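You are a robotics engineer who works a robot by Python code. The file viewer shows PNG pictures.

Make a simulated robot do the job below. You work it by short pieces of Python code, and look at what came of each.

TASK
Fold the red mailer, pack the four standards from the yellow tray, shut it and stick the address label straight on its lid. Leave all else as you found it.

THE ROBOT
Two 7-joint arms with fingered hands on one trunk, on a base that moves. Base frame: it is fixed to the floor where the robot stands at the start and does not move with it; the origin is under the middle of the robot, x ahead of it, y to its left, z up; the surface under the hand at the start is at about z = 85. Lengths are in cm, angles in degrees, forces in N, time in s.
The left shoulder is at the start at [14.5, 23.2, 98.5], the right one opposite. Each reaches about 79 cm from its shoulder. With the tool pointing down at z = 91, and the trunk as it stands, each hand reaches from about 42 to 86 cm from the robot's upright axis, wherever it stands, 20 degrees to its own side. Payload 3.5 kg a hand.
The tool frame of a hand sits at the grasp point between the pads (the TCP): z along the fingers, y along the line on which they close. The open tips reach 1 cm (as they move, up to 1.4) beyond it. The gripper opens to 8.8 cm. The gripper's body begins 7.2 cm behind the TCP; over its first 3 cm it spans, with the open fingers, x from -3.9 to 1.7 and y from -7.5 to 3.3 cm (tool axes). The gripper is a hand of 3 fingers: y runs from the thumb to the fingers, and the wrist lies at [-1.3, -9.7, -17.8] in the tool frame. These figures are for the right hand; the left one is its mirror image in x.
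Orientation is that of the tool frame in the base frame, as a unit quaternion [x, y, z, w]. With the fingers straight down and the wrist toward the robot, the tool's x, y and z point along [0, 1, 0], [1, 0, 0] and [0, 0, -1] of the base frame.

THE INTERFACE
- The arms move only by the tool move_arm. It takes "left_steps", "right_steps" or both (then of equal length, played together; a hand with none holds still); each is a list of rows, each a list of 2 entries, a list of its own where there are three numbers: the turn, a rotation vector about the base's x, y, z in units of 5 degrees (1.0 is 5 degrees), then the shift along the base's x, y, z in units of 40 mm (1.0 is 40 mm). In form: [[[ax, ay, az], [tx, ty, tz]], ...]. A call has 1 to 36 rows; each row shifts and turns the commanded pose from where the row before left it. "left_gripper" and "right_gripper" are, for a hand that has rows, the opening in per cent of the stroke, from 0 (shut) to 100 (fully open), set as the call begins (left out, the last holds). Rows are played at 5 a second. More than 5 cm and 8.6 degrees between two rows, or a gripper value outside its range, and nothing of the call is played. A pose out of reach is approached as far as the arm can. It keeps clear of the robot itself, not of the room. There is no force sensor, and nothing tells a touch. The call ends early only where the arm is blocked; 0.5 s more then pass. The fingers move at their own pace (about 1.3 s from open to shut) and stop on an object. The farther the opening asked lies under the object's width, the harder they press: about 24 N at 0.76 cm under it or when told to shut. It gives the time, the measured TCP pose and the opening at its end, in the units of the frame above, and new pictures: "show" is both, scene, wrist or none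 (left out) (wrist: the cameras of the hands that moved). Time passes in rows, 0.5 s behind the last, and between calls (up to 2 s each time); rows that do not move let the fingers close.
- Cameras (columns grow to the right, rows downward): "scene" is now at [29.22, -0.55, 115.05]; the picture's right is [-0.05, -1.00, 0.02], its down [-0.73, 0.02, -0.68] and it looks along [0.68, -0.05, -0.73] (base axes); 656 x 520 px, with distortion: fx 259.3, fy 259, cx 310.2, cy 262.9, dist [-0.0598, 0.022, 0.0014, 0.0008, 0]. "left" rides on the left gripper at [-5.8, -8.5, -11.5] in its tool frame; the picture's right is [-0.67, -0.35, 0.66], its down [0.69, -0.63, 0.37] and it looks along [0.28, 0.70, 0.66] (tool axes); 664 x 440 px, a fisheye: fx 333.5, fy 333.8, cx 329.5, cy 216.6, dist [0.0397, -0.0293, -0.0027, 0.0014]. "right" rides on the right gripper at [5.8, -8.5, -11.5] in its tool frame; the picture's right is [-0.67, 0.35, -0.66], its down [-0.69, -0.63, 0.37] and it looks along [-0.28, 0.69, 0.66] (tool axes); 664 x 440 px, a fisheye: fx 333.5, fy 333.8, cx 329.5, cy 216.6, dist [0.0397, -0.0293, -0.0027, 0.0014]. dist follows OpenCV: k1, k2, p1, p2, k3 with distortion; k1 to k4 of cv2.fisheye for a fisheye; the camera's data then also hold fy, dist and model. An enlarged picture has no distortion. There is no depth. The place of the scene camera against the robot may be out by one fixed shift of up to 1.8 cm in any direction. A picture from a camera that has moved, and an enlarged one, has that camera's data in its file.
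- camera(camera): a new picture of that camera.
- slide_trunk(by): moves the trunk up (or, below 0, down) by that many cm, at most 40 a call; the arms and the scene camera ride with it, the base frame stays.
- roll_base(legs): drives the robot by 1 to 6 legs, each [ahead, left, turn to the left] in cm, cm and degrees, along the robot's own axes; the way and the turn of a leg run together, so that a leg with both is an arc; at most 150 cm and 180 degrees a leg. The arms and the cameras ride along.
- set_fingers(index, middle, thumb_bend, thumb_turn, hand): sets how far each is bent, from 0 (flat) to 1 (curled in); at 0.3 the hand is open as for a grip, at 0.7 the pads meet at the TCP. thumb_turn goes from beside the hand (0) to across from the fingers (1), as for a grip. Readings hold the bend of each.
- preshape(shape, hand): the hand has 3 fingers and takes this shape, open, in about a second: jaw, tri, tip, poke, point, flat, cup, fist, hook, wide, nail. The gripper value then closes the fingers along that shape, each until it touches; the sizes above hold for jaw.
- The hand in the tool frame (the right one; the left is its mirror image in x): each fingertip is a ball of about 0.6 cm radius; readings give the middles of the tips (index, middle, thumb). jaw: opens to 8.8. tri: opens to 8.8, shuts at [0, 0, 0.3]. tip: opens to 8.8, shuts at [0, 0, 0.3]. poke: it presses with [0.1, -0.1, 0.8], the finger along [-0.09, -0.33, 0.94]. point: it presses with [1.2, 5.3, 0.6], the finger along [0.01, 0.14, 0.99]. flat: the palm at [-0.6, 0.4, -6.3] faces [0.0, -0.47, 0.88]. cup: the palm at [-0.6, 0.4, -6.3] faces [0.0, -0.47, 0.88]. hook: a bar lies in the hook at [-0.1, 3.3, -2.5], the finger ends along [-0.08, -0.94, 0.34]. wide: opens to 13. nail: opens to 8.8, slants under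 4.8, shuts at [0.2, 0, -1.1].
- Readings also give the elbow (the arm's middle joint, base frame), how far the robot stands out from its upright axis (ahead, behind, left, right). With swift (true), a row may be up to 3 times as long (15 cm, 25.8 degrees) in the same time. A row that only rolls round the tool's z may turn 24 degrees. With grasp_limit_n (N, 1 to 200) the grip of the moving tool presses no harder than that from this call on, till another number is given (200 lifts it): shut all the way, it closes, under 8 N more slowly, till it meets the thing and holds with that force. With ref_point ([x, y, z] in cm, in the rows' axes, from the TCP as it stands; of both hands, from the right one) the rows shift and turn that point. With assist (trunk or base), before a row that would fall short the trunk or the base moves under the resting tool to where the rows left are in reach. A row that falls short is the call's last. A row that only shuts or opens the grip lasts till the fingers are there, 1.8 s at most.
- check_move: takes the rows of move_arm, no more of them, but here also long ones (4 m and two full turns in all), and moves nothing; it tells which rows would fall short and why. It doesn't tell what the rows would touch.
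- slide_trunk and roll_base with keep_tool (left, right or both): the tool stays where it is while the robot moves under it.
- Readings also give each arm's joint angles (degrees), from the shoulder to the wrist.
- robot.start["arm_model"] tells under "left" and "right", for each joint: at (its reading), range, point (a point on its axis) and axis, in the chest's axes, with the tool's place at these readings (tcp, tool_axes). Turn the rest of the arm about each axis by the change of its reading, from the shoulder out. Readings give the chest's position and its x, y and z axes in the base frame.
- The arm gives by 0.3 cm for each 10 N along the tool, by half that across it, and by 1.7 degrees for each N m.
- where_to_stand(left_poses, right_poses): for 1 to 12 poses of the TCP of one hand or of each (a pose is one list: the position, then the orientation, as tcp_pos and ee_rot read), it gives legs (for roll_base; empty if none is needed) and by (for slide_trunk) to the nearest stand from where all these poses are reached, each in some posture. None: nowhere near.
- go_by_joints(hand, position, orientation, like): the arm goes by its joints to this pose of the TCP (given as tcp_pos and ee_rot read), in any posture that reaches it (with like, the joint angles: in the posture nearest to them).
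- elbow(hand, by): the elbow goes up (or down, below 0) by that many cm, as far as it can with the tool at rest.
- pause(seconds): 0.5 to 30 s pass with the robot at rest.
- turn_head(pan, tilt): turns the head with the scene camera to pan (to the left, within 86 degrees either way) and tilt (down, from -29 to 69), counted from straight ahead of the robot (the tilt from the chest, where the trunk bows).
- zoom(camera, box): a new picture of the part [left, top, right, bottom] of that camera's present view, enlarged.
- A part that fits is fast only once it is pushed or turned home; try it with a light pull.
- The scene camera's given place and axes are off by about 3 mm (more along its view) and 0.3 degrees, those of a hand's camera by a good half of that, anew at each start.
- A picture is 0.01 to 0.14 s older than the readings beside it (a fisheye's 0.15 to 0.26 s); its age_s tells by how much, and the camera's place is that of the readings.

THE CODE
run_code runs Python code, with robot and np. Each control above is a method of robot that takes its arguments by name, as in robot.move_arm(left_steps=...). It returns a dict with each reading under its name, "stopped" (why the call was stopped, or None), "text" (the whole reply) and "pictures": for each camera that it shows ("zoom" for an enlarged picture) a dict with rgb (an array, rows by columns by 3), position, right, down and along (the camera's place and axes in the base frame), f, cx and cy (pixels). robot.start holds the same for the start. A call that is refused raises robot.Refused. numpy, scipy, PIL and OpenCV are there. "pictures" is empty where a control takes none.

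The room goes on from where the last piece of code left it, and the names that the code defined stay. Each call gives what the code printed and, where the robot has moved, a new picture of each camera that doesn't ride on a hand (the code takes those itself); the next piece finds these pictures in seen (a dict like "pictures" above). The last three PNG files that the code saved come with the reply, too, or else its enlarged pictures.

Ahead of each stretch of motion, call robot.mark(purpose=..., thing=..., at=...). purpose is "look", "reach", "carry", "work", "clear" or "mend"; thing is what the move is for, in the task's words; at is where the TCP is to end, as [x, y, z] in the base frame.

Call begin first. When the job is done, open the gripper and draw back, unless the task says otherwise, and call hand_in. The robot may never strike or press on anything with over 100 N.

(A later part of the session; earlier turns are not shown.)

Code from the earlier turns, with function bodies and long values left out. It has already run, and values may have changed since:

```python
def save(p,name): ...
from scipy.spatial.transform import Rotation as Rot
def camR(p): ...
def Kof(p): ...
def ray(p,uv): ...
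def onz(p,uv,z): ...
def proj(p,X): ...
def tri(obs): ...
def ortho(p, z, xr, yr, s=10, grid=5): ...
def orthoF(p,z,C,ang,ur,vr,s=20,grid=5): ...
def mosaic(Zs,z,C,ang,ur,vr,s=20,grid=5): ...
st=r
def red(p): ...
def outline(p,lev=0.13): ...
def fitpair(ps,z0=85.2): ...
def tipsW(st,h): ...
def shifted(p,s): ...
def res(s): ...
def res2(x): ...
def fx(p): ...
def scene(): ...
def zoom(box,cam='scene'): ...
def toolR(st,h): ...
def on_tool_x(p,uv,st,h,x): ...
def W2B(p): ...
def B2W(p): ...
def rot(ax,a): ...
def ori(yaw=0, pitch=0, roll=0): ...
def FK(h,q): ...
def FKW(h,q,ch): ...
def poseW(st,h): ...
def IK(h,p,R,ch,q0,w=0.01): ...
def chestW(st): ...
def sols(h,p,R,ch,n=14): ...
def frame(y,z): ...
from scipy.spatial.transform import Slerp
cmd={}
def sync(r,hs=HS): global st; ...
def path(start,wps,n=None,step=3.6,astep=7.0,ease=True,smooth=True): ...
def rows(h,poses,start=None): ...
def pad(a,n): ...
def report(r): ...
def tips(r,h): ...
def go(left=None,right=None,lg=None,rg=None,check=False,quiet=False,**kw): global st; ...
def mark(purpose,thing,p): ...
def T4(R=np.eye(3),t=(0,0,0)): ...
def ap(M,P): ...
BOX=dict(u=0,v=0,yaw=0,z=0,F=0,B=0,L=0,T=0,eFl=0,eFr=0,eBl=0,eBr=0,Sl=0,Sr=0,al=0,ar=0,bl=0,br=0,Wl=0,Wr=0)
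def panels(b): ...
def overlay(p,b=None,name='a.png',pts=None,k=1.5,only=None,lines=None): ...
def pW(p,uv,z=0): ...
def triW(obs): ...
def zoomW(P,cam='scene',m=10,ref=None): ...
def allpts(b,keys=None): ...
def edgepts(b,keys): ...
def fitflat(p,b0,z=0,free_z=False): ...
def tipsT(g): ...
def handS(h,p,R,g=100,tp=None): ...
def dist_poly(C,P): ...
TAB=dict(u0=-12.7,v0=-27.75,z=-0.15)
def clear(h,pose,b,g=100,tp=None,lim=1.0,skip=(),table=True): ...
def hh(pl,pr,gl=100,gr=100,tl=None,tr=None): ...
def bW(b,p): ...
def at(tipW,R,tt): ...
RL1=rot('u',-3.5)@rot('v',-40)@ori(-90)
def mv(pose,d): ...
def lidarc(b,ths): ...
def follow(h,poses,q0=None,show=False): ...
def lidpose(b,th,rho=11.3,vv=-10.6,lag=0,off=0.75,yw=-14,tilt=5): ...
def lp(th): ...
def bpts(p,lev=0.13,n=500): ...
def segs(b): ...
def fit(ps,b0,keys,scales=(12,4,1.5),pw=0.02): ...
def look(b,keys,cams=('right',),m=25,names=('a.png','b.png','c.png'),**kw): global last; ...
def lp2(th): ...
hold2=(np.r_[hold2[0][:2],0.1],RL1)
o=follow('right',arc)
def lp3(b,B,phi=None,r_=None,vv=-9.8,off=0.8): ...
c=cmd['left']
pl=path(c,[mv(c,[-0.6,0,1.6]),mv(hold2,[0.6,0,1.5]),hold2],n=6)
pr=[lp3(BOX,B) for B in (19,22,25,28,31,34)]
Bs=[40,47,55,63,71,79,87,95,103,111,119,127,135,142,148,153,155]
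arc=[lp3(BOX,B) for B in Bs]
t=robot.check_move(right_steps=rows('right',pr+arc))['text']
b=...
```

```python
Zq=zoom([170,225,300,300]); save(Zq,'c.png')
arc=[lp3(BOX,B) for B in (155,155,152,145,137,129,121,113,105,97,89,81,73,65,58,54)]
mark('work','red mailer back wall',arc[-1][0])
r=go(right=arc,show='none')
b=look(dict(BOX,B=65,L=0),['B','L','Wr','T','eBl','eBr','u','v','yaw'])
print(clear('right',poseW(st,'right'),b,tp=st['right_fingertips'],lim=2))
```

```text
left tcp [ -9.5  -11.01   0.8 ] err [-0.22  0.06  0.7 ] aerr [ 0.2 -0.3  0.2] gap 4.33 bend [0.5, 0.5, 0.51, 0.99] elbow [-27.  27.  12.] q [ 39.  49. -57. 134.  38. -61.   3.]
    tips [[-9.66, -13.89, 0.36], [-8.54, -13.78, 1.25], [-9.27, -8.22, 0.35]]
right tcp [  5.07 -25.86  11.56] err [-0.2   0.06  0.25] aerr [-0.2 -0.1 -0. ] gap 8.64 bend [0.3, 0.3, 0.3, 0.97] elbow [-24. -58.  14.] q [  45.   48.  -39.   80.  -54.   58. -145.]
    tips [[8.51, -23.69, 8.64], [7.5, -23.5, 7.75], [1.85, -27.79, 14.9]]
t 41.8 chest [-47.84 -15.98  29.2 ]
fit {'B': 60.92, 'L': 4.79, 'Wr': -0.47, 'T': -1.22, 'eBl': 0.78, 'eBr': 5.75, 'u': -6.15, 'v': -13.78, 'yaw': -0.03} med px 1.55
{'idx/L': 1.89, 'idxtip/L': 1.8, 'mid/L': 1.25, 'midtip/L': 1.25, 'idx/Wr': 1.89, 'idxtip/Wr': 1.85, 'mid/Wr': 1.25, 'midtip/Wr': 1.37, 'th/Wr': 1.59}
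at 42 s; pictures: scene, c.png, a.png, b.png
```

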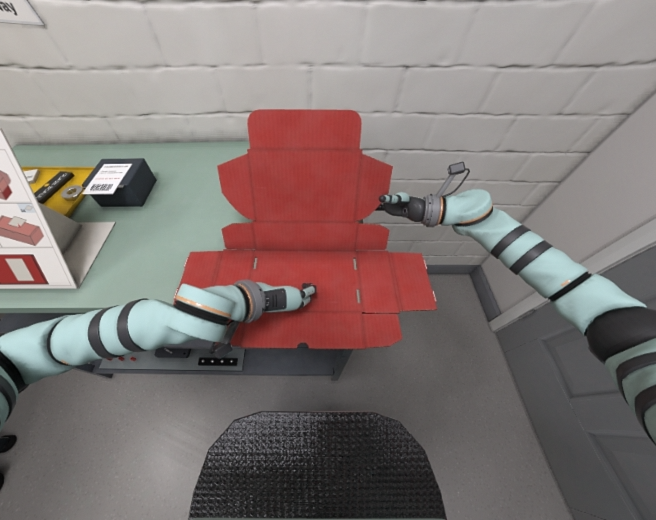

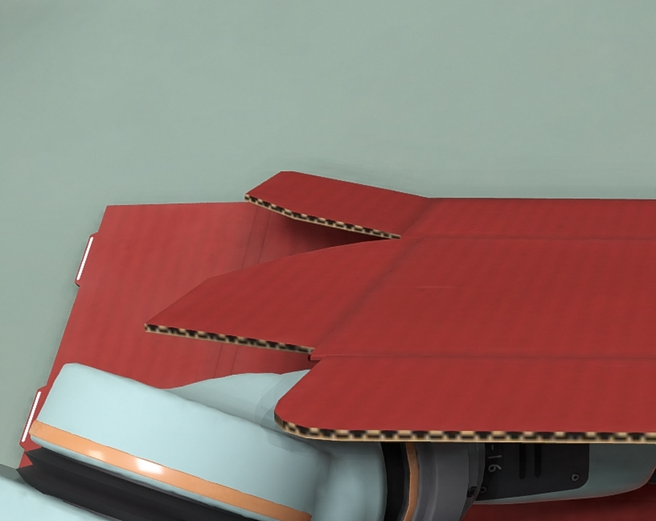

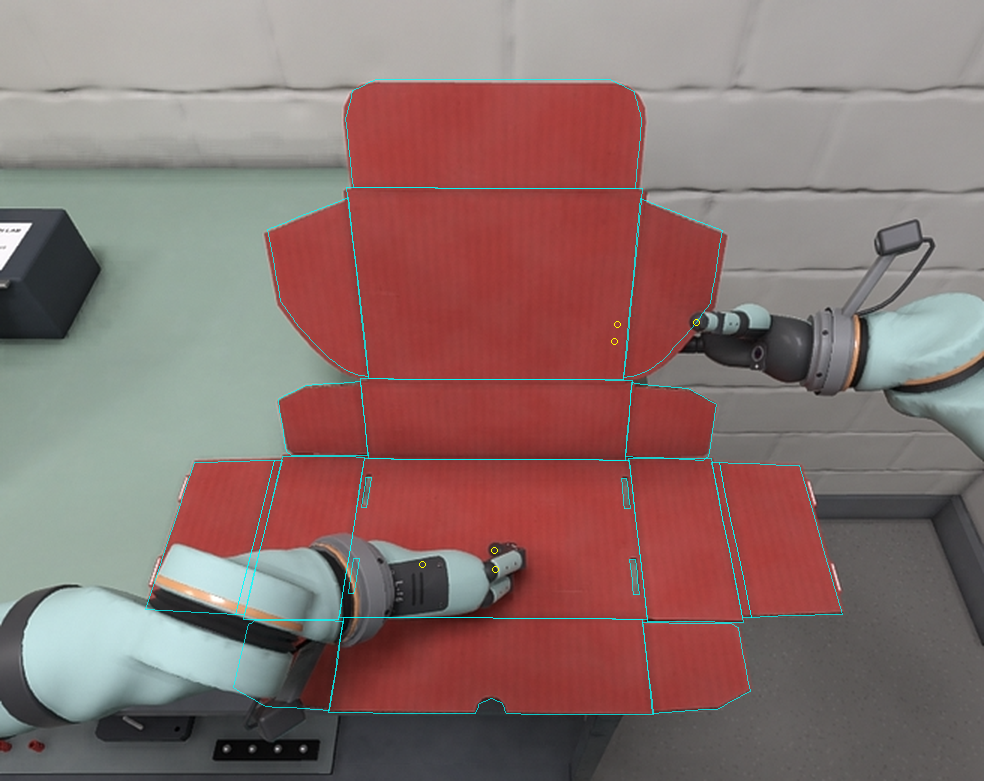

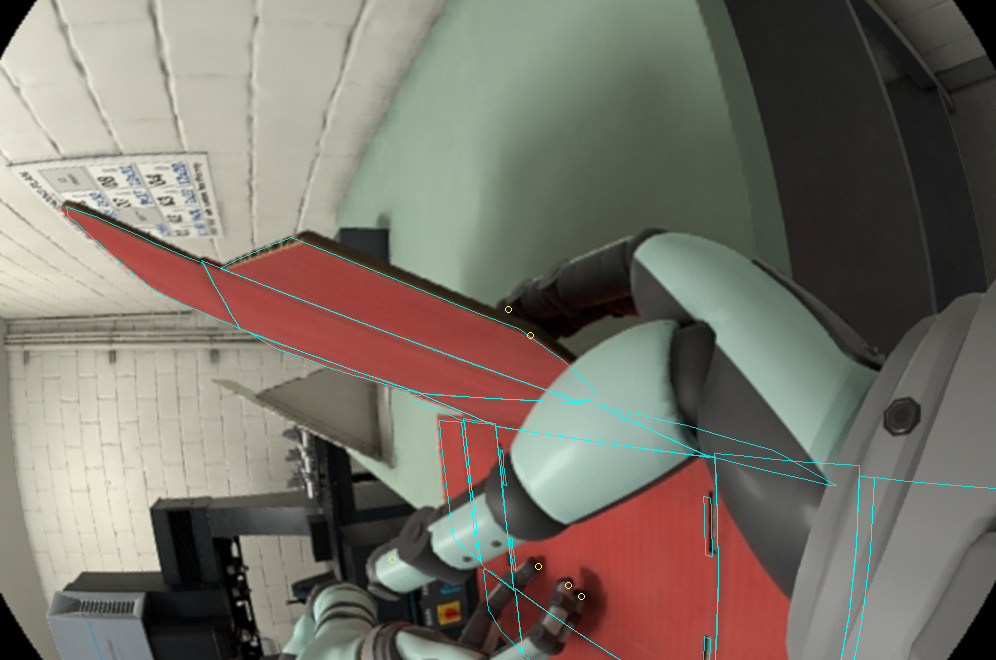

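```python
BOX.update(u=-6.15,v=-13.82,yaw=0.2,B=61.5,L=4); TAB['z']=-0.42
RL2=rot('u',-1.5)@rot('v',-7)@ori(-90)
hold3=at(bW(BOX,[-0.5,20.1,0.0]),RL2,[0.2,2.7,0.35]); hold3=(np.r_[hold3[0][:2],0.1],RL2)
print([clear('left',hold3,dict(BOX,B=B,F=F),48,skip=('bl','al','Sl'),table=False,lim=1.5) for B,F in ((120,0),(150,0),(175,0),(85,120),(85,160))])
c=cmd['left']; pl=path(c,[(c[0]+[0.2,1.5,2.2],c[1]),mv(hold3,[-0.3,-1.5,2.2]),hold3],n=10)
print([clear('left',p,BOX,48,lim=0.8,table=False) for p in pl])
go(pl,check=True)
mark('reach','red mailer side flap',hold3[0])
r=go(pl,lg=48)
r=robot.set_fingers(index=0.05,middle=0.05,hand='right'); st=r; report(r); print(r['right_fingertips'],r['left_fingertips'])
```

```text
[{}, {}, {}, {}, {'idx/eFl': 1.22}]
[{'idx/base': 0.69, 'idxtip/base': 0.26, 'th/base': 0.77, 'thtip/base': 0.27}, {}, {}, {}, {}, {}, {}, {}, {'idxtip/Sl': 0.62, 'midtip/Sl': 0.71, 'idxtip/al': 0.31, 'midtip/al': 0.43, 'idxtip/bl': 0.29, 'midtip/bl': 0.41, 'thtip/bl': 0.23}, {'idx/Sl': 0.78, 'idx/al': 0.15, 'idxtip/al': 0.26, 'mid/al': 0.26, 'midtip/al': 0.22, 'idx/bl': -0.46, 'idxtip/bl': -0.3, 'mid/bl': -0.32, 'midtip/bl': -0.43, 'th/bl': -0.41, 'thtip/bl': -0.29}]
10 rows: every row is in reach
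left fingertips at the last pose, as now bent (base frame): [[45.2, 4.3, 85.5], [46.5, 3.7, 85.6], [47.8, 9.3, 85.5]]
left tcp [-7.01  8.99  0.75] err [-0.05  0.    0.65] aerr [ 0.5 -0.1 -0.1] gap 4.08 bend [0.51, 0.51, 0.52, 1.0] elbow [-30.  35.  27.] q [ 50.  81. -58. 111. 127. -54. -52.]
    tips [[-7.46, 6.29, 0.43], [-6.06, 6.26, 0.59], [-6.9, 11.61, 0.46]]
right tcp [  5.16 -25.89  11.5 ] err [-0.11  0.04  0.19] aerr [-0.2 -0.3 -0.1] gap 8.64 bend [0.3, 0.3, 0.3, 0.97] elbow [-24. -58.  14.] q [  45.   48.  -39.   80.  -54.   58. -145.]
    tips [[8.61, -23.73, 8.6], [7.61, -23.53, 7.69], [1.93, -27.81, 14.83]]
t 44.3 chest [-47.98 -16.05  29.34]
left tcp [-6.95  8.97  0.75] err [ 0.01 -0.02  0.65] aerr [ 0.8  0.1 -0.1] gap 4.17 bend [0.51, 0.51, 0.51, 1.0] elbow [-30.  35.  27.] q [ 50.  81. -58. 112. 127. -54. -52.]
    tips [[-7.41, 6.27, 0.42], [-6.0, 6.24, 0.58], [-6.96, 11.68, 0.4]]
right tcp [  5.12 -25.85  11.37] err [-0.15  0.08  0.06] aerr [-0.2 -0.3 -0.1] gap 11.07 bend [0.06, 0.06, 0.31, 0.99] elbow [-24. -58.  14.] q [  45.   48.  -39.   80.  -54.   58. -145.]
    tips [[10.9, -24.11, 6.72], [10.0, -23.41, 5.02], [1.88, -27.81, 14.72]]
t 45.5 chest [-47.89 -16.03  29.38]
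[[0.98, 7.44, -1.34], [-0.86, 8.26, -1.04], [0.0, -5.06, 0.09]] [[-0.49, 2.69, 0.31], [0.92, 2.72, 0.32], [-0.05, -2.72, 0.31]]
at 45 s; pictures: scene
```

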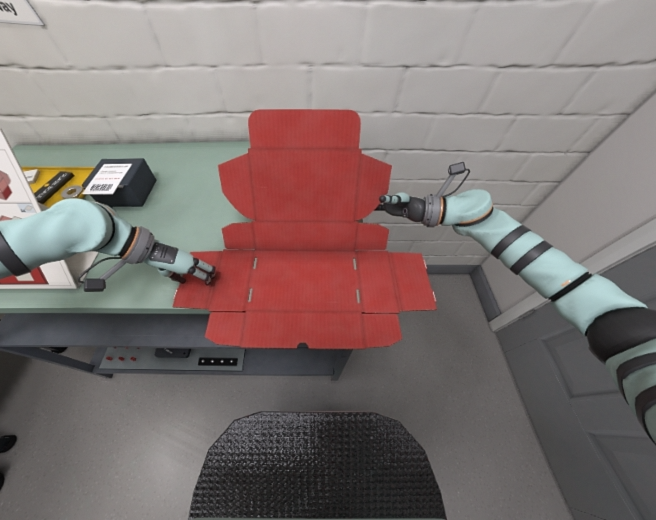

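```python
TPF=np.array(st['right_fingertips'])
dT=np.array([0,0.695,0.719]); nT=np.array([0,-0.719,0.695]); MT_=np.stack([np.cross(nT,dT),nT,dT],1)
def padR(d,n):
    d=np.array(d,float); d/=np.linalg.norm(d); n=np.array(n,float); n-=d*(n@d); n/=np.linalg.norm(n)
    return np.stack([np.cross(n,d),n,d],1)@MT_.T
def lp4(b,B,L=None):
    L=np.interp(B,[62,150,176],[4,9,1]) if L is None else L
    a,f=np.radians(B),np.radians(B+L); w=np.array([np.sin(f),0,-np.cos(f)]); e=np.array([np.cos(f),0,np.sin(f)])
    t=np.interp(B,[62,120,176],[0.1,0.15,0.34]); s=np.interp(B,[62,100,176],[0.05,0.2,0.2]); ro=np.radians(np.interp(B,[62,100,176],[38,35,8]))
    R=rot('z',b['yaw'])@padR(np.array([0,1,0])-t*w-s*e,[-np.sin(ro),0,np.cos(ro)])
    hinge=np.array([7.35+7.2*np.cos(a),0,7.2*np.sin(a)]); Q=TPF[:2]@(rot('z',-b['yaw'])@R).T
    # nearest tip touches the outer face, lowest tip lies r above the hinge
    rr=np.interp(B,[62,120,176],[2.2,1.3,1.0]); 
    p=hinge+e*(rr-(Q@e).min())+w*(0.85-(Q@w).min()); p[1]=-8.9-Q[:,1].max()
    return bW(b,p),R
for B in (62,80,95,110,130,150,165,176):
    p=lp4(BOX,B); b=dict(BOX,B=B,L=np.interp(B,[62,150,176],[4,9,1]),eBr=-np.interp(B,[120,145,176],[0,20,35]))
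    print(B,p[0],{k:v for k,v in clear('right',p,b,tp=TPF,lim=1.5).items() if not (k[:3] in('idx','mid') and k[-2:] in ('/L',))})
p62=lp4(BOX,61)
pr=path(cmd['right'],[p62],n=6)
print([{k:v for k,v in clear('right',p,BOX,tp=TPF,lim=.8).items()} for p in pr])
Bs=[66,73,81,89,97,105,113,121,129,137,145,153,160,166,171,175,177]
arc=[lp4(BOX,B) for B in Bs]
o=follow('right',pr+arc); print([(x[0].round()) for x in o[5::4]])
go(right=pr+arc,check=True)
```

```text
62 [  3.47 -28.    13.72] {'idx/Wr': 0.92, 'idxtip/Wr': 1.02, 'mid/Wr': 0.23, 'midtip/Wr': 1.05}
80 [  0.83 -27.39  15.2 ] {'mid/B': 1.49, 'midtip/B': 1.43, 'mid/Wr': 0.24, 'midtip/Wr': 1.05, 'th/Wr': 1.37}
95 [ -1.67 -26.71  15.66] {'mid/B': 1.32, 'midtip/B': 1.22, 'mid/Wr': 0.25, 'midtip/Wr': 1.05, 'th/Wr': -0.03, 'thtip/Wr': 1.32, 'palm/Wr': 1.42}
110 [ -3.79 -26.23  15.44] {'mid/B': 1.14, 'midtip/B': 1.02, 'mid/Wr': 0.27, 'midtip/Wr': 1.05, 'th/Wr': 1.23, 'thtip/Wr': 1.37, 'palm/Wr': 1.41}
130 [ -6.05 -25.82  14.5 ] {'mid/B': 1.2, 'midtip/B': 1.04, 'mid/Wr': 0.34, 'midtip/Wr': 1.05}
150 [ -8.27 -25.44  12.84] {'mid/Wr': 0.46, 'midtip/Wr': 1.05}
165 [ -8.96 -25.26  10.96] {'mid/Wr': 0.54, 'midtip/Wr': 1.05}
176 [ -9.06 -25.2    9.34] {'mid/base': 1.02, 'midtip/base': 0.82, 'idxtip/B': 1.39, 'idx/eBr': 1.49, 'idx/Wr': 1.2, 'idxtip/Wr': 1.25, 'mid/Wr': 0.6, 'midtip/Wr': 1.05, 'mid/table': 1.39, 'midtip/table': 1.19}
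[{}, {}, {}, {}, {'mid/L': 0.75, 'midtip/L': 0.77, 'mid/Wr': 0.71}, {'mid/L': 0.28, 'midtip/L': 0.26, 'mid/Wr': 0.31}]
[array([  55.,   40.,  -44.,   55.,  -54.,  101., -169.]), array([  50.,   51.,  -42.,   79.,  -53.,   84., -150.]), array([  40.,   59.,  -39.,  100.,  -51.,   63., -130.]), array([  32.,   65.,  -41.,  114.,  -49.,   44., -112.]), array([  29.,   66.,  -44.,  118.,  -48.,   34., -103.])]
23 rows: every row is in reach
right fingertips at the last pose, as now bent (base frame): [[34.0, -23.3, 87.9], [32.8, -22.0, 86.9], [29.7, -25.5, 99.6]]
at 45 s; pictures: scene
```

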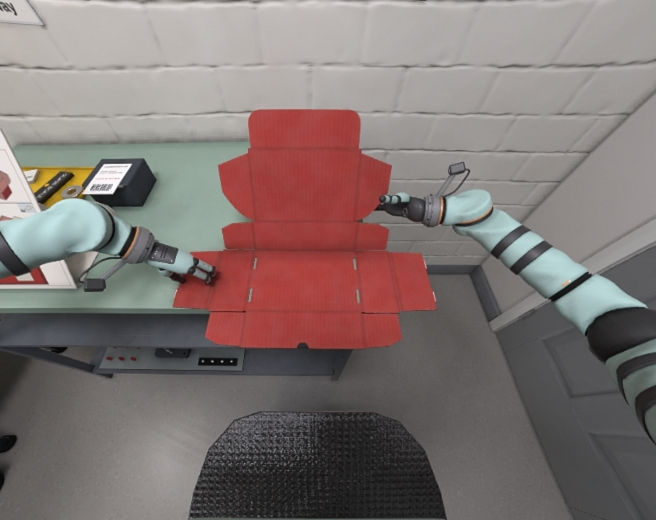

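```python
def lp4(b,B,L=None):
    L=np.interp(B,[62,150,176],[4,9,1]) if L is None else L
    a,f=np.radians(B),np.radians(B+L); w=np.array([np.sin(f),0,-np.cos(f)]); e=np.array([np.cos(f),0,np.sin(f)])
    t=np.interp(B,[62,120,176],[0.12,0.17,0.34]); s=np.interp(B,[62,105,135],[0.0,0.03,0.2]); ro=np.radians(np.interp(B,[62,100,176],[36,33,8]))
    R=rot('z',b['yaw'])@padR(np.array([0,1,0])-t*w-s*e,[-np.sin(ro),0,np.cos(ro)])
    hinge=np.array([7.35+7.2*np.cos(a),0,7.2*np.sin(a)]); Q=TPF[:2]@(rot('z',-b['yaw'])@R).T
    rr=np.interp(B,[62,120,176],[2.0,1.3,1.0]); 
    p=hinge+e*(rr-(Q@e).min())+w*(0.85-(Q@w).min()); p[1]=np.interp(B,[62,110,150],[-9.5,-9.5,-8.7])-Q[:,1].max()
    return bW(b,p),R
for B in range(80,126,5):
    b=dict(BOX,B=B,L=np.interp(B,[62,150,176],[4,9,1])); print(B,{k:v for k,v in clear('right',lp4(BOX,B),b,tp=TPF,lim=1.2).items() if k[:3] not in('idx','mid') or 'eB' in k})
pr=path(cmd['right'],[lp4(BOX,61)],n=6)
Bs=[66,73,81,89,97,105,113,121,129,137,145,153,160,166,171,174,175]
arc=[lp4(BOX,B) for B in Bs]
t=robot.check_move(right_steps=rows('right',pr+arc))['text']; print(t)
if t.startswith('every'):
    mark('work','red mailer back wall',arc[-1][0])
    r=go(right=pr+arc,show='none'); print(r['right_fingertips'])
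    b=look(dict(BOX,B=170,L=4,eBl=-25,eBr=-25),['B','L','eBl','eBr','u','v','yaw'],cams=('right','left'))
```

```text
80 {}
85 {}
90 {}
95 {'thtip/Wr': 1.17}
100 {'th/Wr': 0.9, 'thtip/Wr': 0.71}
105 {'thtip/Wr': 1.03}
110 {}
115 {}
120 {}
125 {}
every row is in reach
right fingertips at the last pose, as now bent (base frame): [[34.1, -23.2, 88.2], [33.0, -21.9, 87.2], [29.9, -25.3, 99.9]]
left tcp [-6.88  9.37  0.68] err [0.08 0.38 0.58] aerr [ 0.6 -0.1 -0.1] gap 4.15 bend [0.51, 0.51, 0.51, 1.0] elbow [-30.  35.  27.] q [ 50.  82. -58. 111. 128. -55. -53.]
    tips [[-7.33, 6.77, 0.3], [-5.93, 6.64, 0.52], [-6.81, 12.24, 0.47]]
right tcp [ -9.22 -24.93   9.73] err [-0.15  0.07  0.23] aerr [-0.3 -0.3  0. ] gap 11.38 bend [0.04, 0.05, 0.31, 1.0] elbow [-32. -66.  17.] q [  30.   67.  -46.  119.  -47.   32. -104.]
    tips [[-6.93, -23.44, 2.38], [-8.61, -22.38, 1.6], [-10.15, -26.85, 14.32]]
t 50.7 chest [-47.83 -15.91  29.25]
[[0.97, 7.63, -1.55], [-0.92, 8.43, -0.99], [0.0, -5.06, 0.09]]
fit {'B': 141.09, 'L': 47.34, 'eBl': -95.8, 'eBr': -473.12, 'u': -8.79, 'v': -12.37, 'yaw': -0.23} med px 16.51
at 51 s; pictures: scene, a.png, b.png, c.png
```

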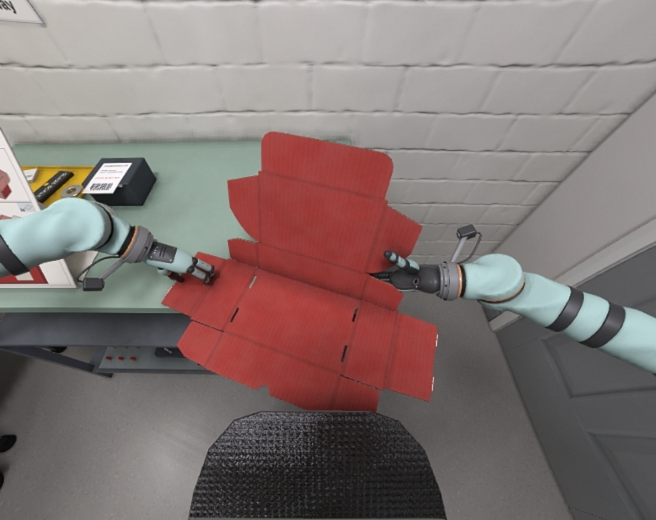

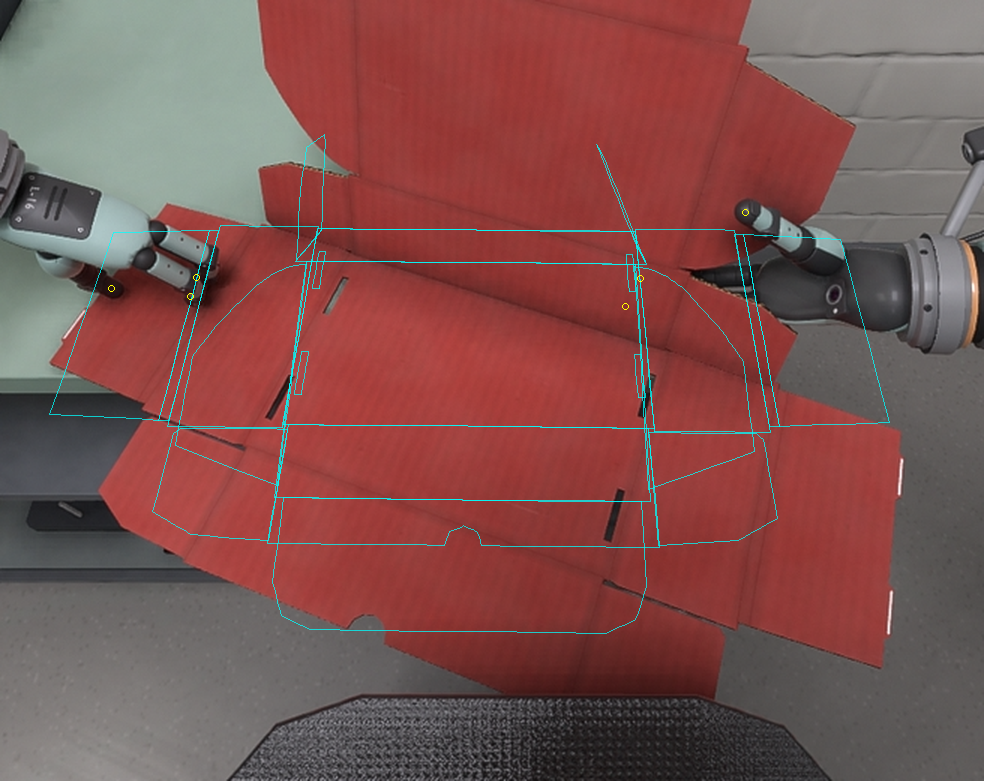

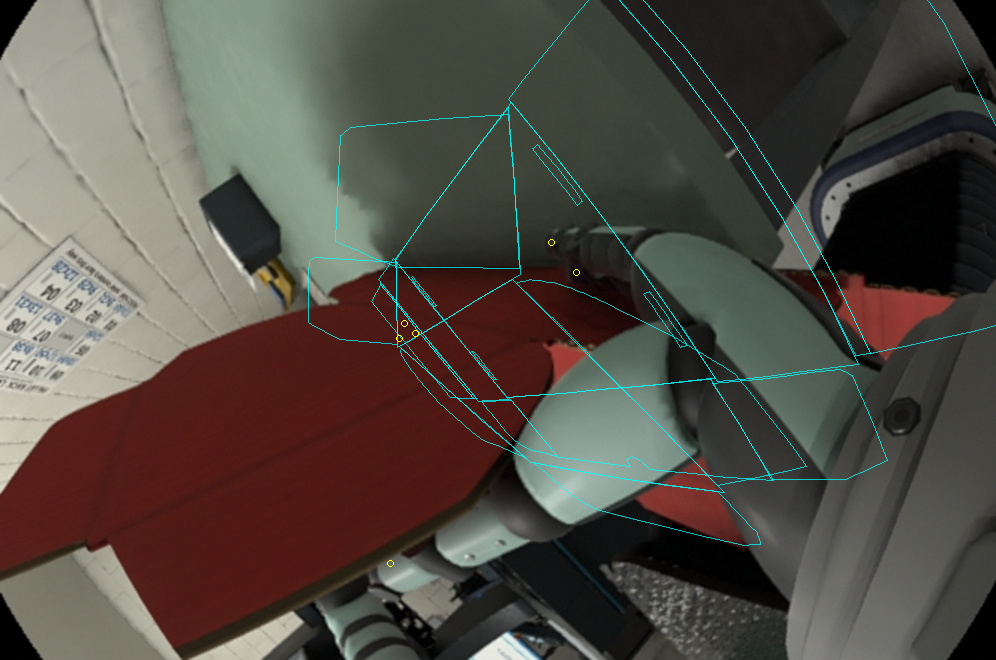

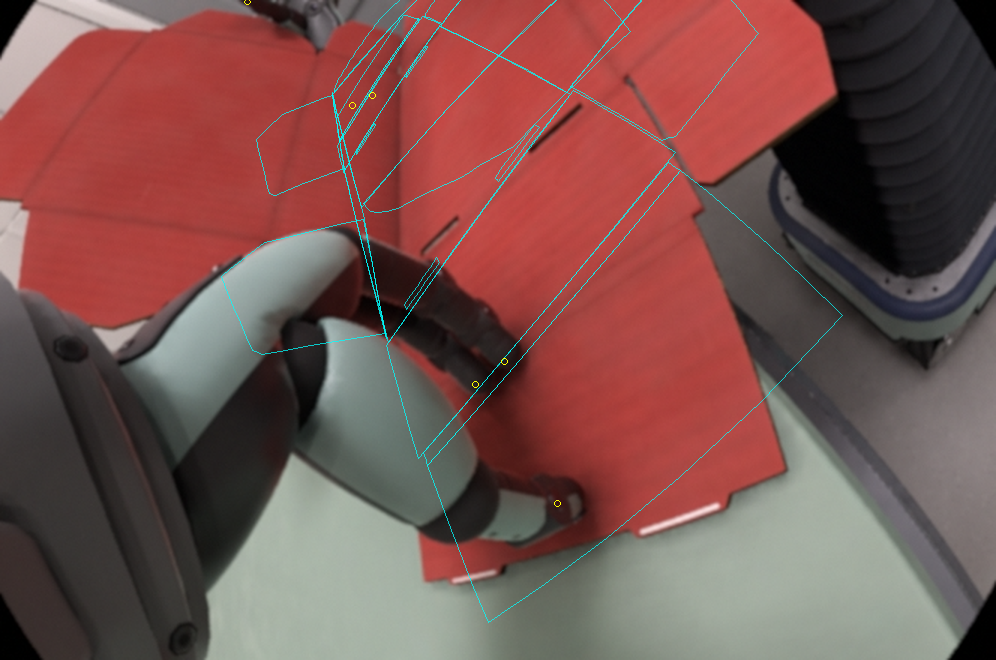

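```python
Z=zoom([140,110,470,430])
for uv in [(252.5,281),(235,314),(355,314),(345,353)]: print(pW(scene(),uv,-.12))
Rr,Ll=last[1],last[2]
b=fit([Z,Rr],dict(BOX,u=-13.5,v=-12.5,yaw=-20,B=65,L=-5),['B','L','Wr','u','v','yaw'],scales=(20,8,3,1.5))
overlay(Z,b,'a.png',np.vstack([tips(st,'left'),tips(st,'right')])); overlay(Rr,b,'b.png'); overlay(Ll,b,'c.png')
print(clear('right',poseW(st,'right'),b,tp=st['right_fingertips'],lim=2))
```

```text
[-6.77 -2.92 -0.12]
[-14.14  -0.46  -0.12]
[-13.95 -23.61  -0.12]
[-21.35 -21.19  -0.12]
fit {'B': 73.12, 'L': -0.5, 'Wr': -2.87, 'u': -14.19, 'v': -11.98, 'yaw': -18.96} med px 1.52
{'mid/base': 1.71, 'midtip/base': 1.5, 'idx/B': 1.73, 'idxtip/B': 1.71, 'mid/B': -0.04, 'midtip/B': 0.08, 'idx/eBr': 1.54, 'mid/eBr': -0.19, 'th/eBr': 1.61, 'palm/eBr': -0.68, 'th/Wr': 0.06, 'mid/table': 1.64, 'midtip/table': 1.42}
at 51 s; pictures: a.png, b.png, c.png
```

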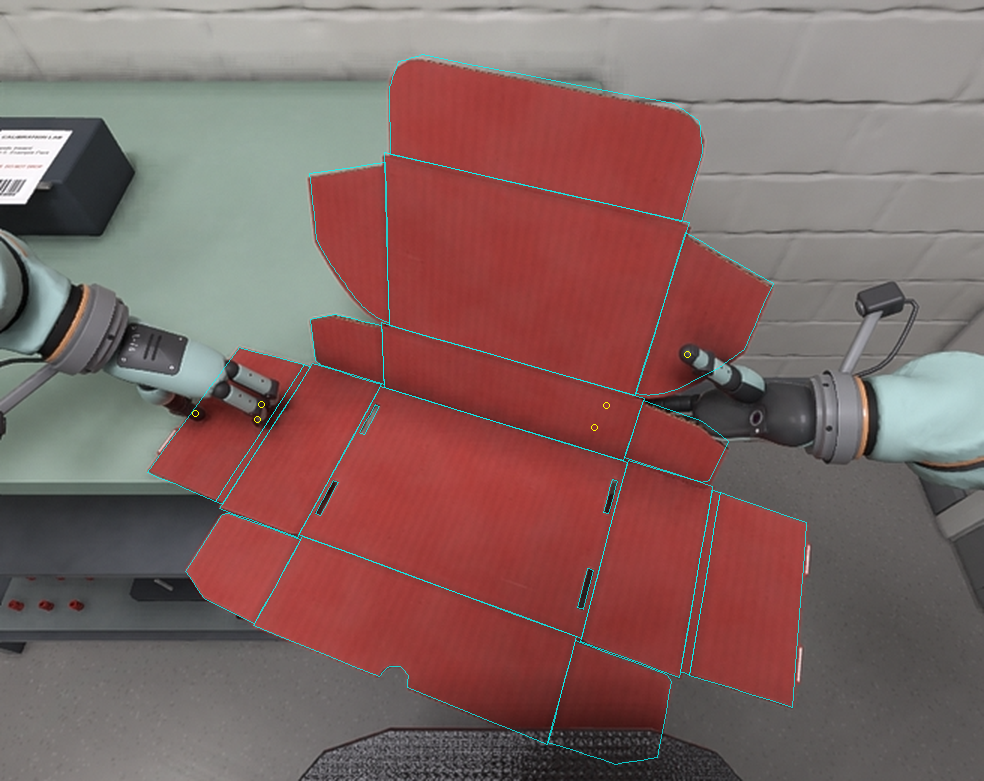

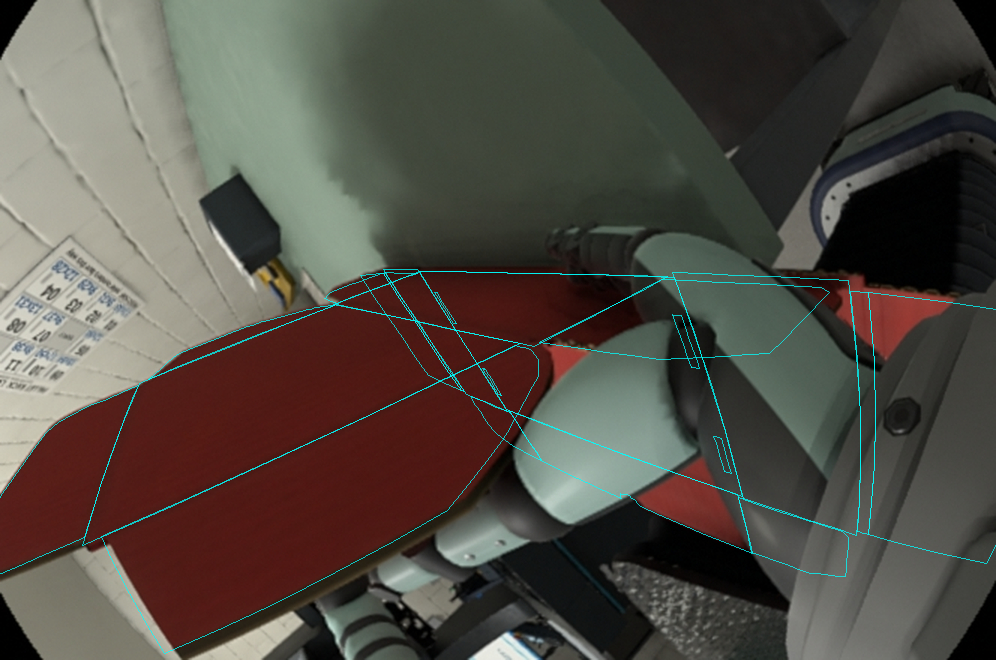

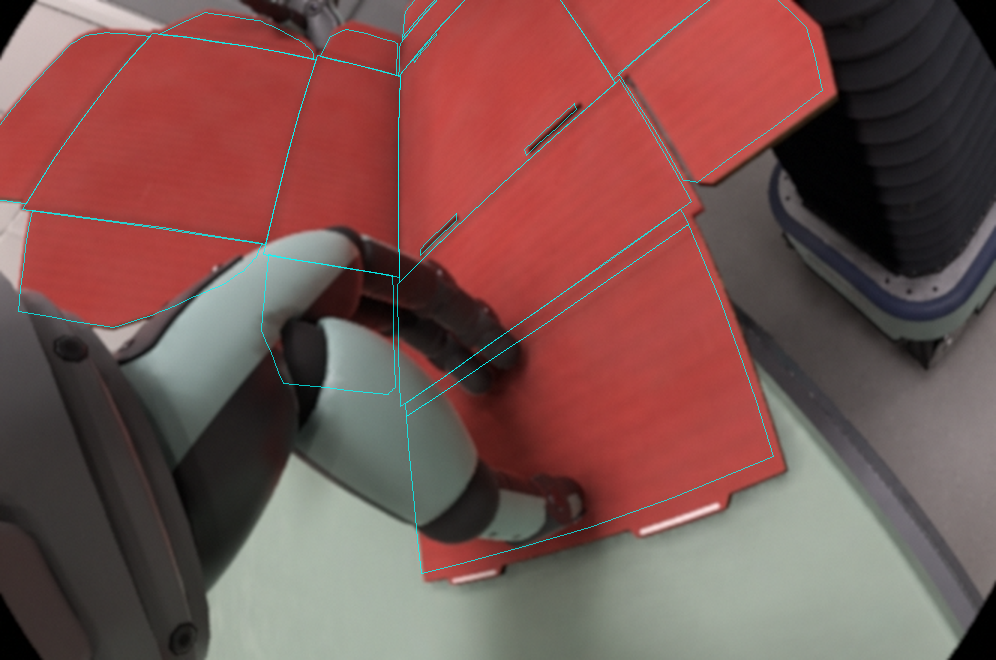

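```python
BOX.update(u=b['u'],v=b['v'],yaw=b['yaw'],B=70,L=3)
TPF=np.array(st['right_fingertips'])
c=cmd['right']; vb=rot('z',BOX['yaw'])@np.array([0,1,0.]); ub=rot('z',BOX['yaw'])@np.array([1,0,0.])
w1=(c[0]-vb*5+ub*1.2+[0,0,0.6],c[1]); w2=(c[0]-vb*12+ub*0.5+[0,0,2.0],c[1])
p1=path(c,[w1,w2],n=5)
for p in p1: print({k:v for k,v in clear('right',p,dict(BOX,B=64),tp=TPF,lim=1.0).items()})
RG=rot('z',BOX['yaw']-10)@frame([0,0,-1],[0,1,0])
G=(bW(BOX,[0.5,-23.2,-0.25]),RG); preG=(G[0]-RG[:,2]*6.0+[0,0,0.3],RG)
mid=(G[0]-RG[:,2]*8+ub*3+[0,0,4.5],Slerp([0,1],Rot.from_matrix([c[1],RG]))(0.6).as_matrix())
p2=path(w2,[mid,preG,G],n=10)
for p in p2: print(p[0],{k:v for k,v in clear('right',p,dict(BOX,B=64),g=70,lim=1.2).items()})
piv=np.r_[tips(st,'left')[:,:2].T@[.3,.25,.45],0]; print(piv)
def swing(pose,a): 
    Rz=rot('z',a); return (piv+Rz@(pose[0]-piv),Rz@pose[1])
p3=[swing(G,a) for a in (1.5,5,9,13,16.5,19)]
print(swing((bW(BOX,[0,0,0]),np.eye(3)),19)[0])
go(right=p1+p2+p3,check=True)
print([x[0].round() for x in follow('right',p1+p2+p3)[4::4]])
```

```text
{'mid/B': 0.16, 'midtip/B': 0.3, 'mid/eBr': -0.41, 'palm/eBr': -0.76}
{'mid/eBr': 0.21, 'midtip/eBr': 0.72}
{'mid/eBr': 0.46, 'midtip/eBr': 0.71}
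{'mid/eBr': 0.52, 'midtip/eBr': 0.13}
{}
[-13.98 -37.79  10.71] {}
[-16.7  -39.77   9.12] {}
[-19.02 -41.09   7.5 ] {}
[-20.88 -41.82   5.86] {}
[-22.25 -42.05   4.19] {}
[-23.32 -41.48   2.15] {}
[-24.06 -40.09   0.3 ] {}
[-23.92 -38.33  -0.2 ] {}
[-22.39 -35.66  -0.35] {}
[-21.25 -34.08  -0.37] {}
[-6.75  9.2   0.  ]
[ -6.89 -13.25  -0.12]
21 rows: every row is in reach
right fingertips at the last pose, as now bent (base frame): [[29.4, -37.3, 77.7], [28.2, -35.9, 77.0], [29.6, -35.4, 90.5]]
[array([   6.,   81.,  -24.,  117.,  -35.,   53., -126.]), array([ -36.,   89.,   -1.,  126.,  -27.,   42., -134.]), array([ -28.,   92.,  -24.,  139.,  -22.,    3., -120.]), array([  30.,   93.,  -74.,  135.,   -7.,    1., -124.]), array([  63.,   82.,  -93.,  107.,  -27.,   33., -116.])]
at 51 s; pictures: scene
```

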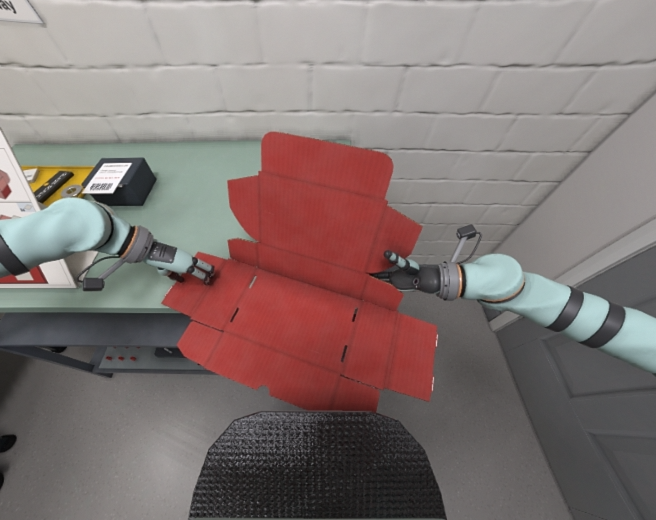

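```python
RG=rot('z',BOX['yaw']+3)@frame([0,0,-1],[0,1,0])
G=(bW(BOX,[1.5,-23.2,-0.25]),RG); preG=(G[0]-RG[:,2]*6.0+[0,0,0.3],RG)
mid=(G[0]-RG[:,2]*8+ub*3+[0,0,4.5],Slerp([0,1],Rot.from_matrix([c[1],RG]))(0.6).as_matrix())
w1=(c[0]-vb*5+ub*1.6+[0,0,0.6],c[1]); w2=(c[0]-vb*12+ub*1.0+[0,0,2.0],c[1])
p1=path(c,[w1,w2],n=5); p2=path(w2,[mid,preG],n=8)
t=robot.check_move(right_steps=rows('right',p1+p2+[(G[0]*.5+preG[0]*.5,RG),G]))['text']; print(t)
if t.startswith('every'):
    mark('mend','red mailer',G[0])
    r=go(right=p1,quiet=True); r=go(right=p2,rg=70)
    b=look(dict(BOX,B=63),['B','L','u','v','yaw'])
```

```text
every row is in reach
right fingertips at the last pose, as now bent (base frame): [[17.2, -30.0, 77.7], [16.1, -28.4, 77.0], [17.6, -28.1, 90.5]]
left tcp [-6.94  9.25  0.81] err [0.02 0.27 0.71] aerr [ 0.6 -0.1 -0.1] gap 4.16 bend [0.51, 0.51, 0.5, 1.0] elbow [-30.  35.  27.] q [ 50.  81. -58. 111. 127. -55. -53.]
    tips [[-7.38, 6.57, 0.51], [-6.0, 6.53, 0.65], [-6.92, 12.07, 0.64]]
right tcp [-22.04 -40.1   -0.02] err [-0.08  0.08  0.05] aerr [-0.2 -0.1 -0.1] gap 6.25 bend [0.42, 0.42, 0.42, 0.99] elbow [-44. -70.  30.] q [ -14.   96.  -30.  130.  -34.   24. -118.]
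    tips [[-21.45, -39.86, -3.72], [-22.79, -39.39, -3.78], [-21.93, -39.75, 3.81]]
t 54.5 chest [-47.91 -16.    29.41]
fit {'B': 66.59, 'L': -1.55, 'u': -14.37, 'v': -12.17, 'yaw': -18.94} med px 1.1
at 54 s; pictures: scene, a.png, b.png
```

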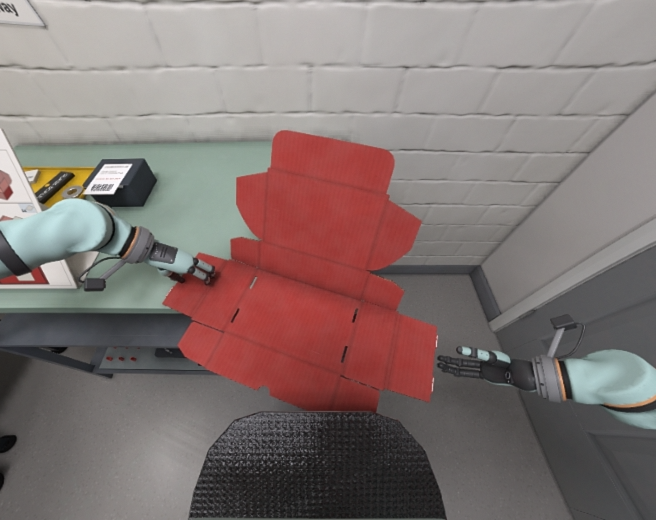

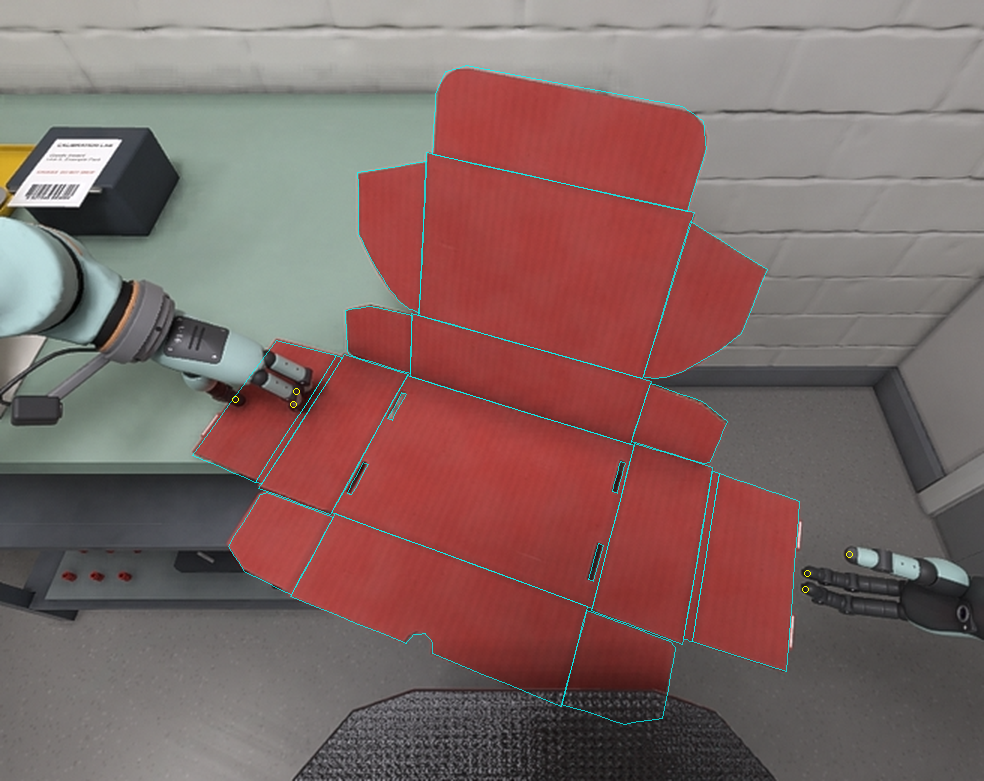

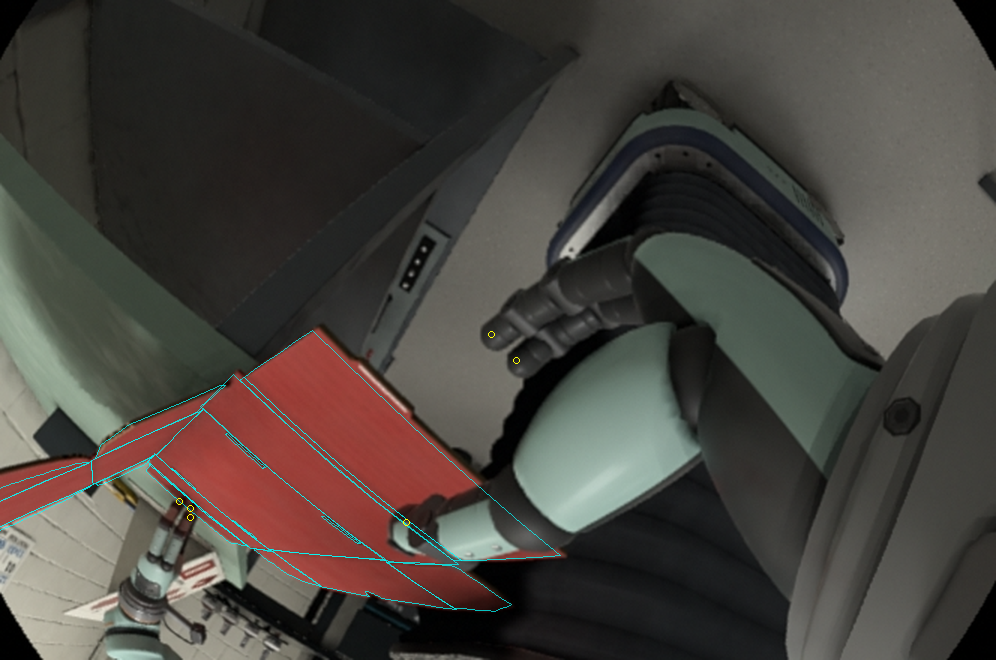

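```python
BOX.update(u=b['u'],v=b['v'],yaw=b['yaw'],B=65,L=1)
G=(bW(BOX,[1.5,-23.2,-0.3]),RG)
r=go(right=path(cmd['right'],[G],n=3),rg=40,quiet=True)
r=go(right=[G],rg=0); print(r['right_fingertips'])
p3=[swing(G,a) for a in (1.2,4,8,12,16,19,20.5)]
mark('mend','red mailer',p3[-1][0])
r=go(right=p3)
c_=swing((bW(BOX,[0,0,0]),np.eye(3)),20.5)[0]
b=look(dict(BOX,u=c_[0],v=c_[1],yaw=1.5),['B','L','u','v','yaw'],scales=(20,8,3,1.5))
```

```text
left tcp [-6.95  9.24  0.83] err [0.01 0.25 0.73] aerr [ 0.7 -0.1 -0.1] gap 4.15 bend [0.51, 0.51, 0.51, 1.0] elbow [-30.  35.  27.] q [ 50.  81. -58. 111. 127. -55. -52.]
    tips [[-7.4, 6.57, 0.49], [-6.0, 6.52, 0.66], [-6.9, 11.9, 0.59]]
right tcp [-20.52 -34.42  -0.17] err [-0.04  0.18  0.25] aerr [-0.2 -0.  -0.2] gap 0.01 bend [0.7, 0.71, 0.68, 1.0] elbow [-39. -70.  28.] q [ 17.  92. -60. 135. -57.  11. -86.]
    tips [[-19.9, -34.34, -0.26], [-21.32, -33.93, -0.42], [-20.48, -34.15, 0.72]]
t 57.3 chest [-47.9  -15.99  29.41]
[[0.58, 0.09, 0.25], [-0.9, 0.25, 0.25], [-0.03, -0.89, 0.27]]
left tcp [-7.01  9.1   0.79] err [-0.05  0.12  0.69] aerr [ 0.6 -0.1 -0.1] gap 4.07 bend [0.51, 0.51, 0.52, 1.0] elbow [-30.  35.  27.] q [ 50.  81. -58. 111. 127. -54. -52.]
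    tips [[-7.46, 6.44, 0.45], [-6.06, 6.38, 0.63], [-7.11, 11.69, 0.62]]
right tcp [ -4.38 -36.72  -0.31] err [-0.11 -0.08  0.11] aerr [-0.   0.2 -0.1] gap 0.01 bend [0.71, 0.71, 0.68, 1.0] elbow [-28. -65.  21.] q [  44.   70.  -57.   91.  -65.   67. -112.]
    tips [[-3.99, -36.36, -0.46], [-5.03, -36.47, -0.51], [-4.27, -36.53, 0.51]]
t 59.2 chest [-47.84 -16.08  29.43]
fit {'B': 65.27, 'L': -4.84, 'u': -6.05, 'v': -13.37, 'yaw': 0.43} med px 1.38
at 59 s; pictures: scene, a.png, b.png
```

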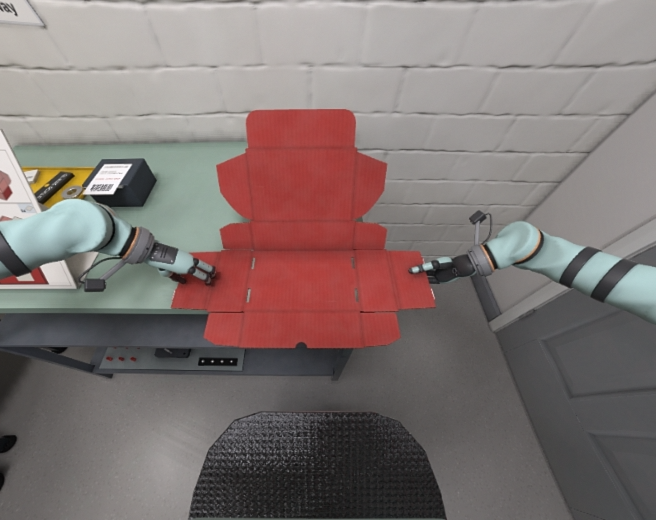

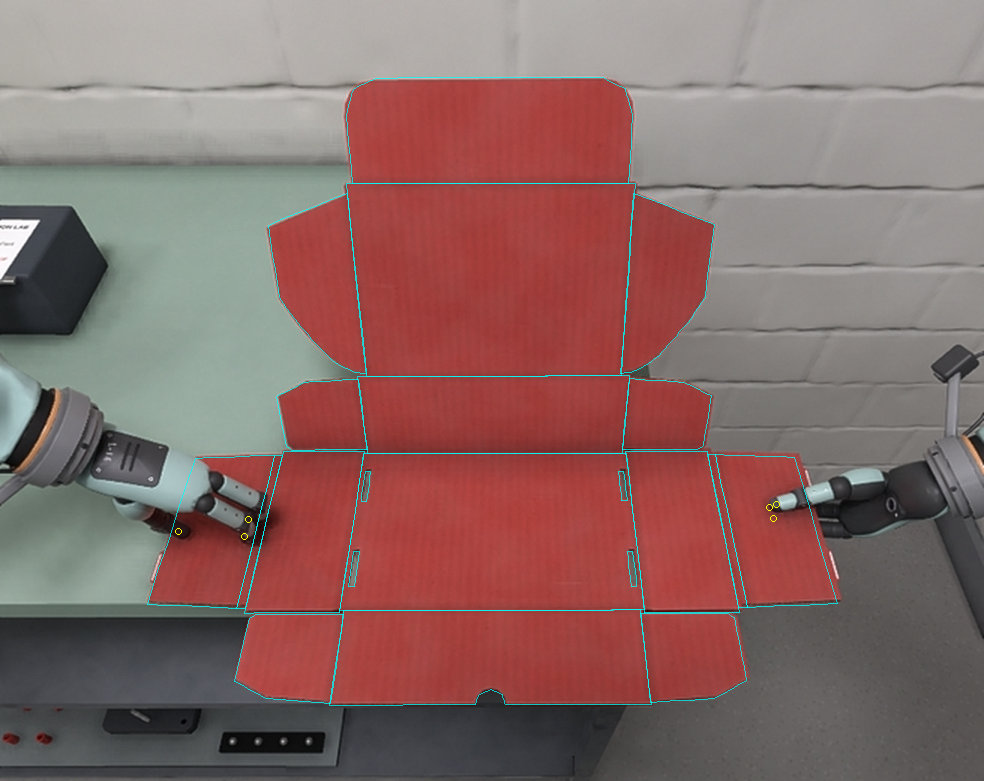

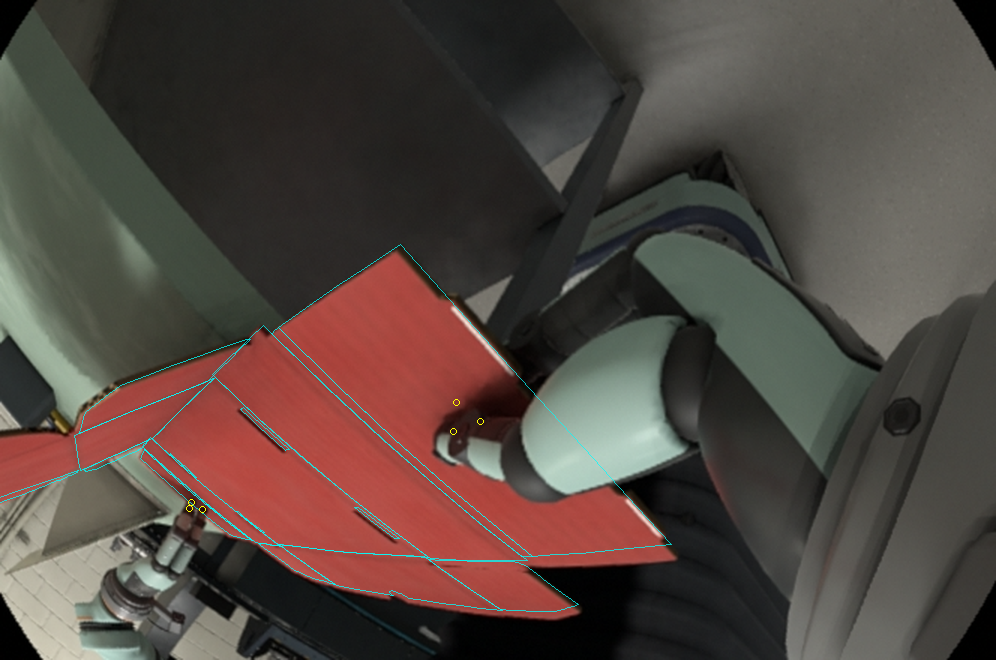

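```python
BOX.update(u=b['u'],v=b['v'],yaw=b['yaw'],B=62.5,L=2)
RL3=rot('u',-3.5)@rot('v',-49)@ori(-90)
hold4=at(bW(BOX,[-4.6,-3.4,0.0]),RL3,[-0.5,3.2,0.28]); hold4=(np.r_[hold4[0][:2],0.0],RL3)
print((np.array([[-0.5,3.2,0.28],[0.95,3.27,0.42],[0.0,-3.33,0.17]])@RL3.T), hold4[0])
for B,L in ((135,3),(143,0),(148,-7),(150,-10)): print(B,clear('left',mv(hold4,[0,0,.7]),dict(BOX,B=B,L=L),60,skip=('base',),table=False,lim=2))
c=cmd['left']; pl=path(c,[(c[0]+[-0.2,-1.2,2.4],c[1]),mv(hold4,[0.2,1.5,2.2]),hold4],n=11)
c=cmd['right']; out1=(c[0]-c[1][:,2]*6.5+[0.5,0,0.5],c[1]); out2=(c[0]-c[1][:,2]*7+[5,0,7],c[1])
pr=[c,c]+path(c,[out1,out2],n=9)
print([clear('right',p,BOX,70,lim=0.8) for p in pr[2:]])
go(pl,pr,check=True)
```

```text
[[-0.12 -3.23 -0.36]
 [ 0.94 -3.24  0.64]
 [ 0.13  3.32 -0.31]] [-10.5  -13.58   0.  ]
135 {'idx/F': 1.36, 'th/F': 1.54}
143 {'idx/F': 1.36, 'th/F': 1.54, 'flange/L': 0.83, 'wrist/L': 1.73, 'flange/T': 0.99, 'wrist/T': -0.23}
148 {'idx/F': 1.36, 'th/F': 1.54, 'flange/L': 0.67, 'wrist/L': 1.64, 'flange/T': 0.86, 'wrist/T': -0.17}
150 {'idx/F': 1.36, 'th/F': 1.54, 'flange/L': 0.66, 'wrist/L': 1.66, 'flange/T': 0.85, 'wrist/T': -0.08}
[{}, {}, {}, {}, {}, {}, {}, {}, {}]
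11 rows: every row is in reach
left fingertips at the last pose, as now bent (base frame): [[33.5, -15.2, 85.3], [34.5, -15.5, 86.3], [35.8, -10.4, 85.4]]
right fingertips at the last pose, as now bent (base frame): [[34.4, -44.9, 92.3], [33.3, -44.6, 92.2], [34.0, -44.9, 93.2]]
at 59 s; pictures: scene
```

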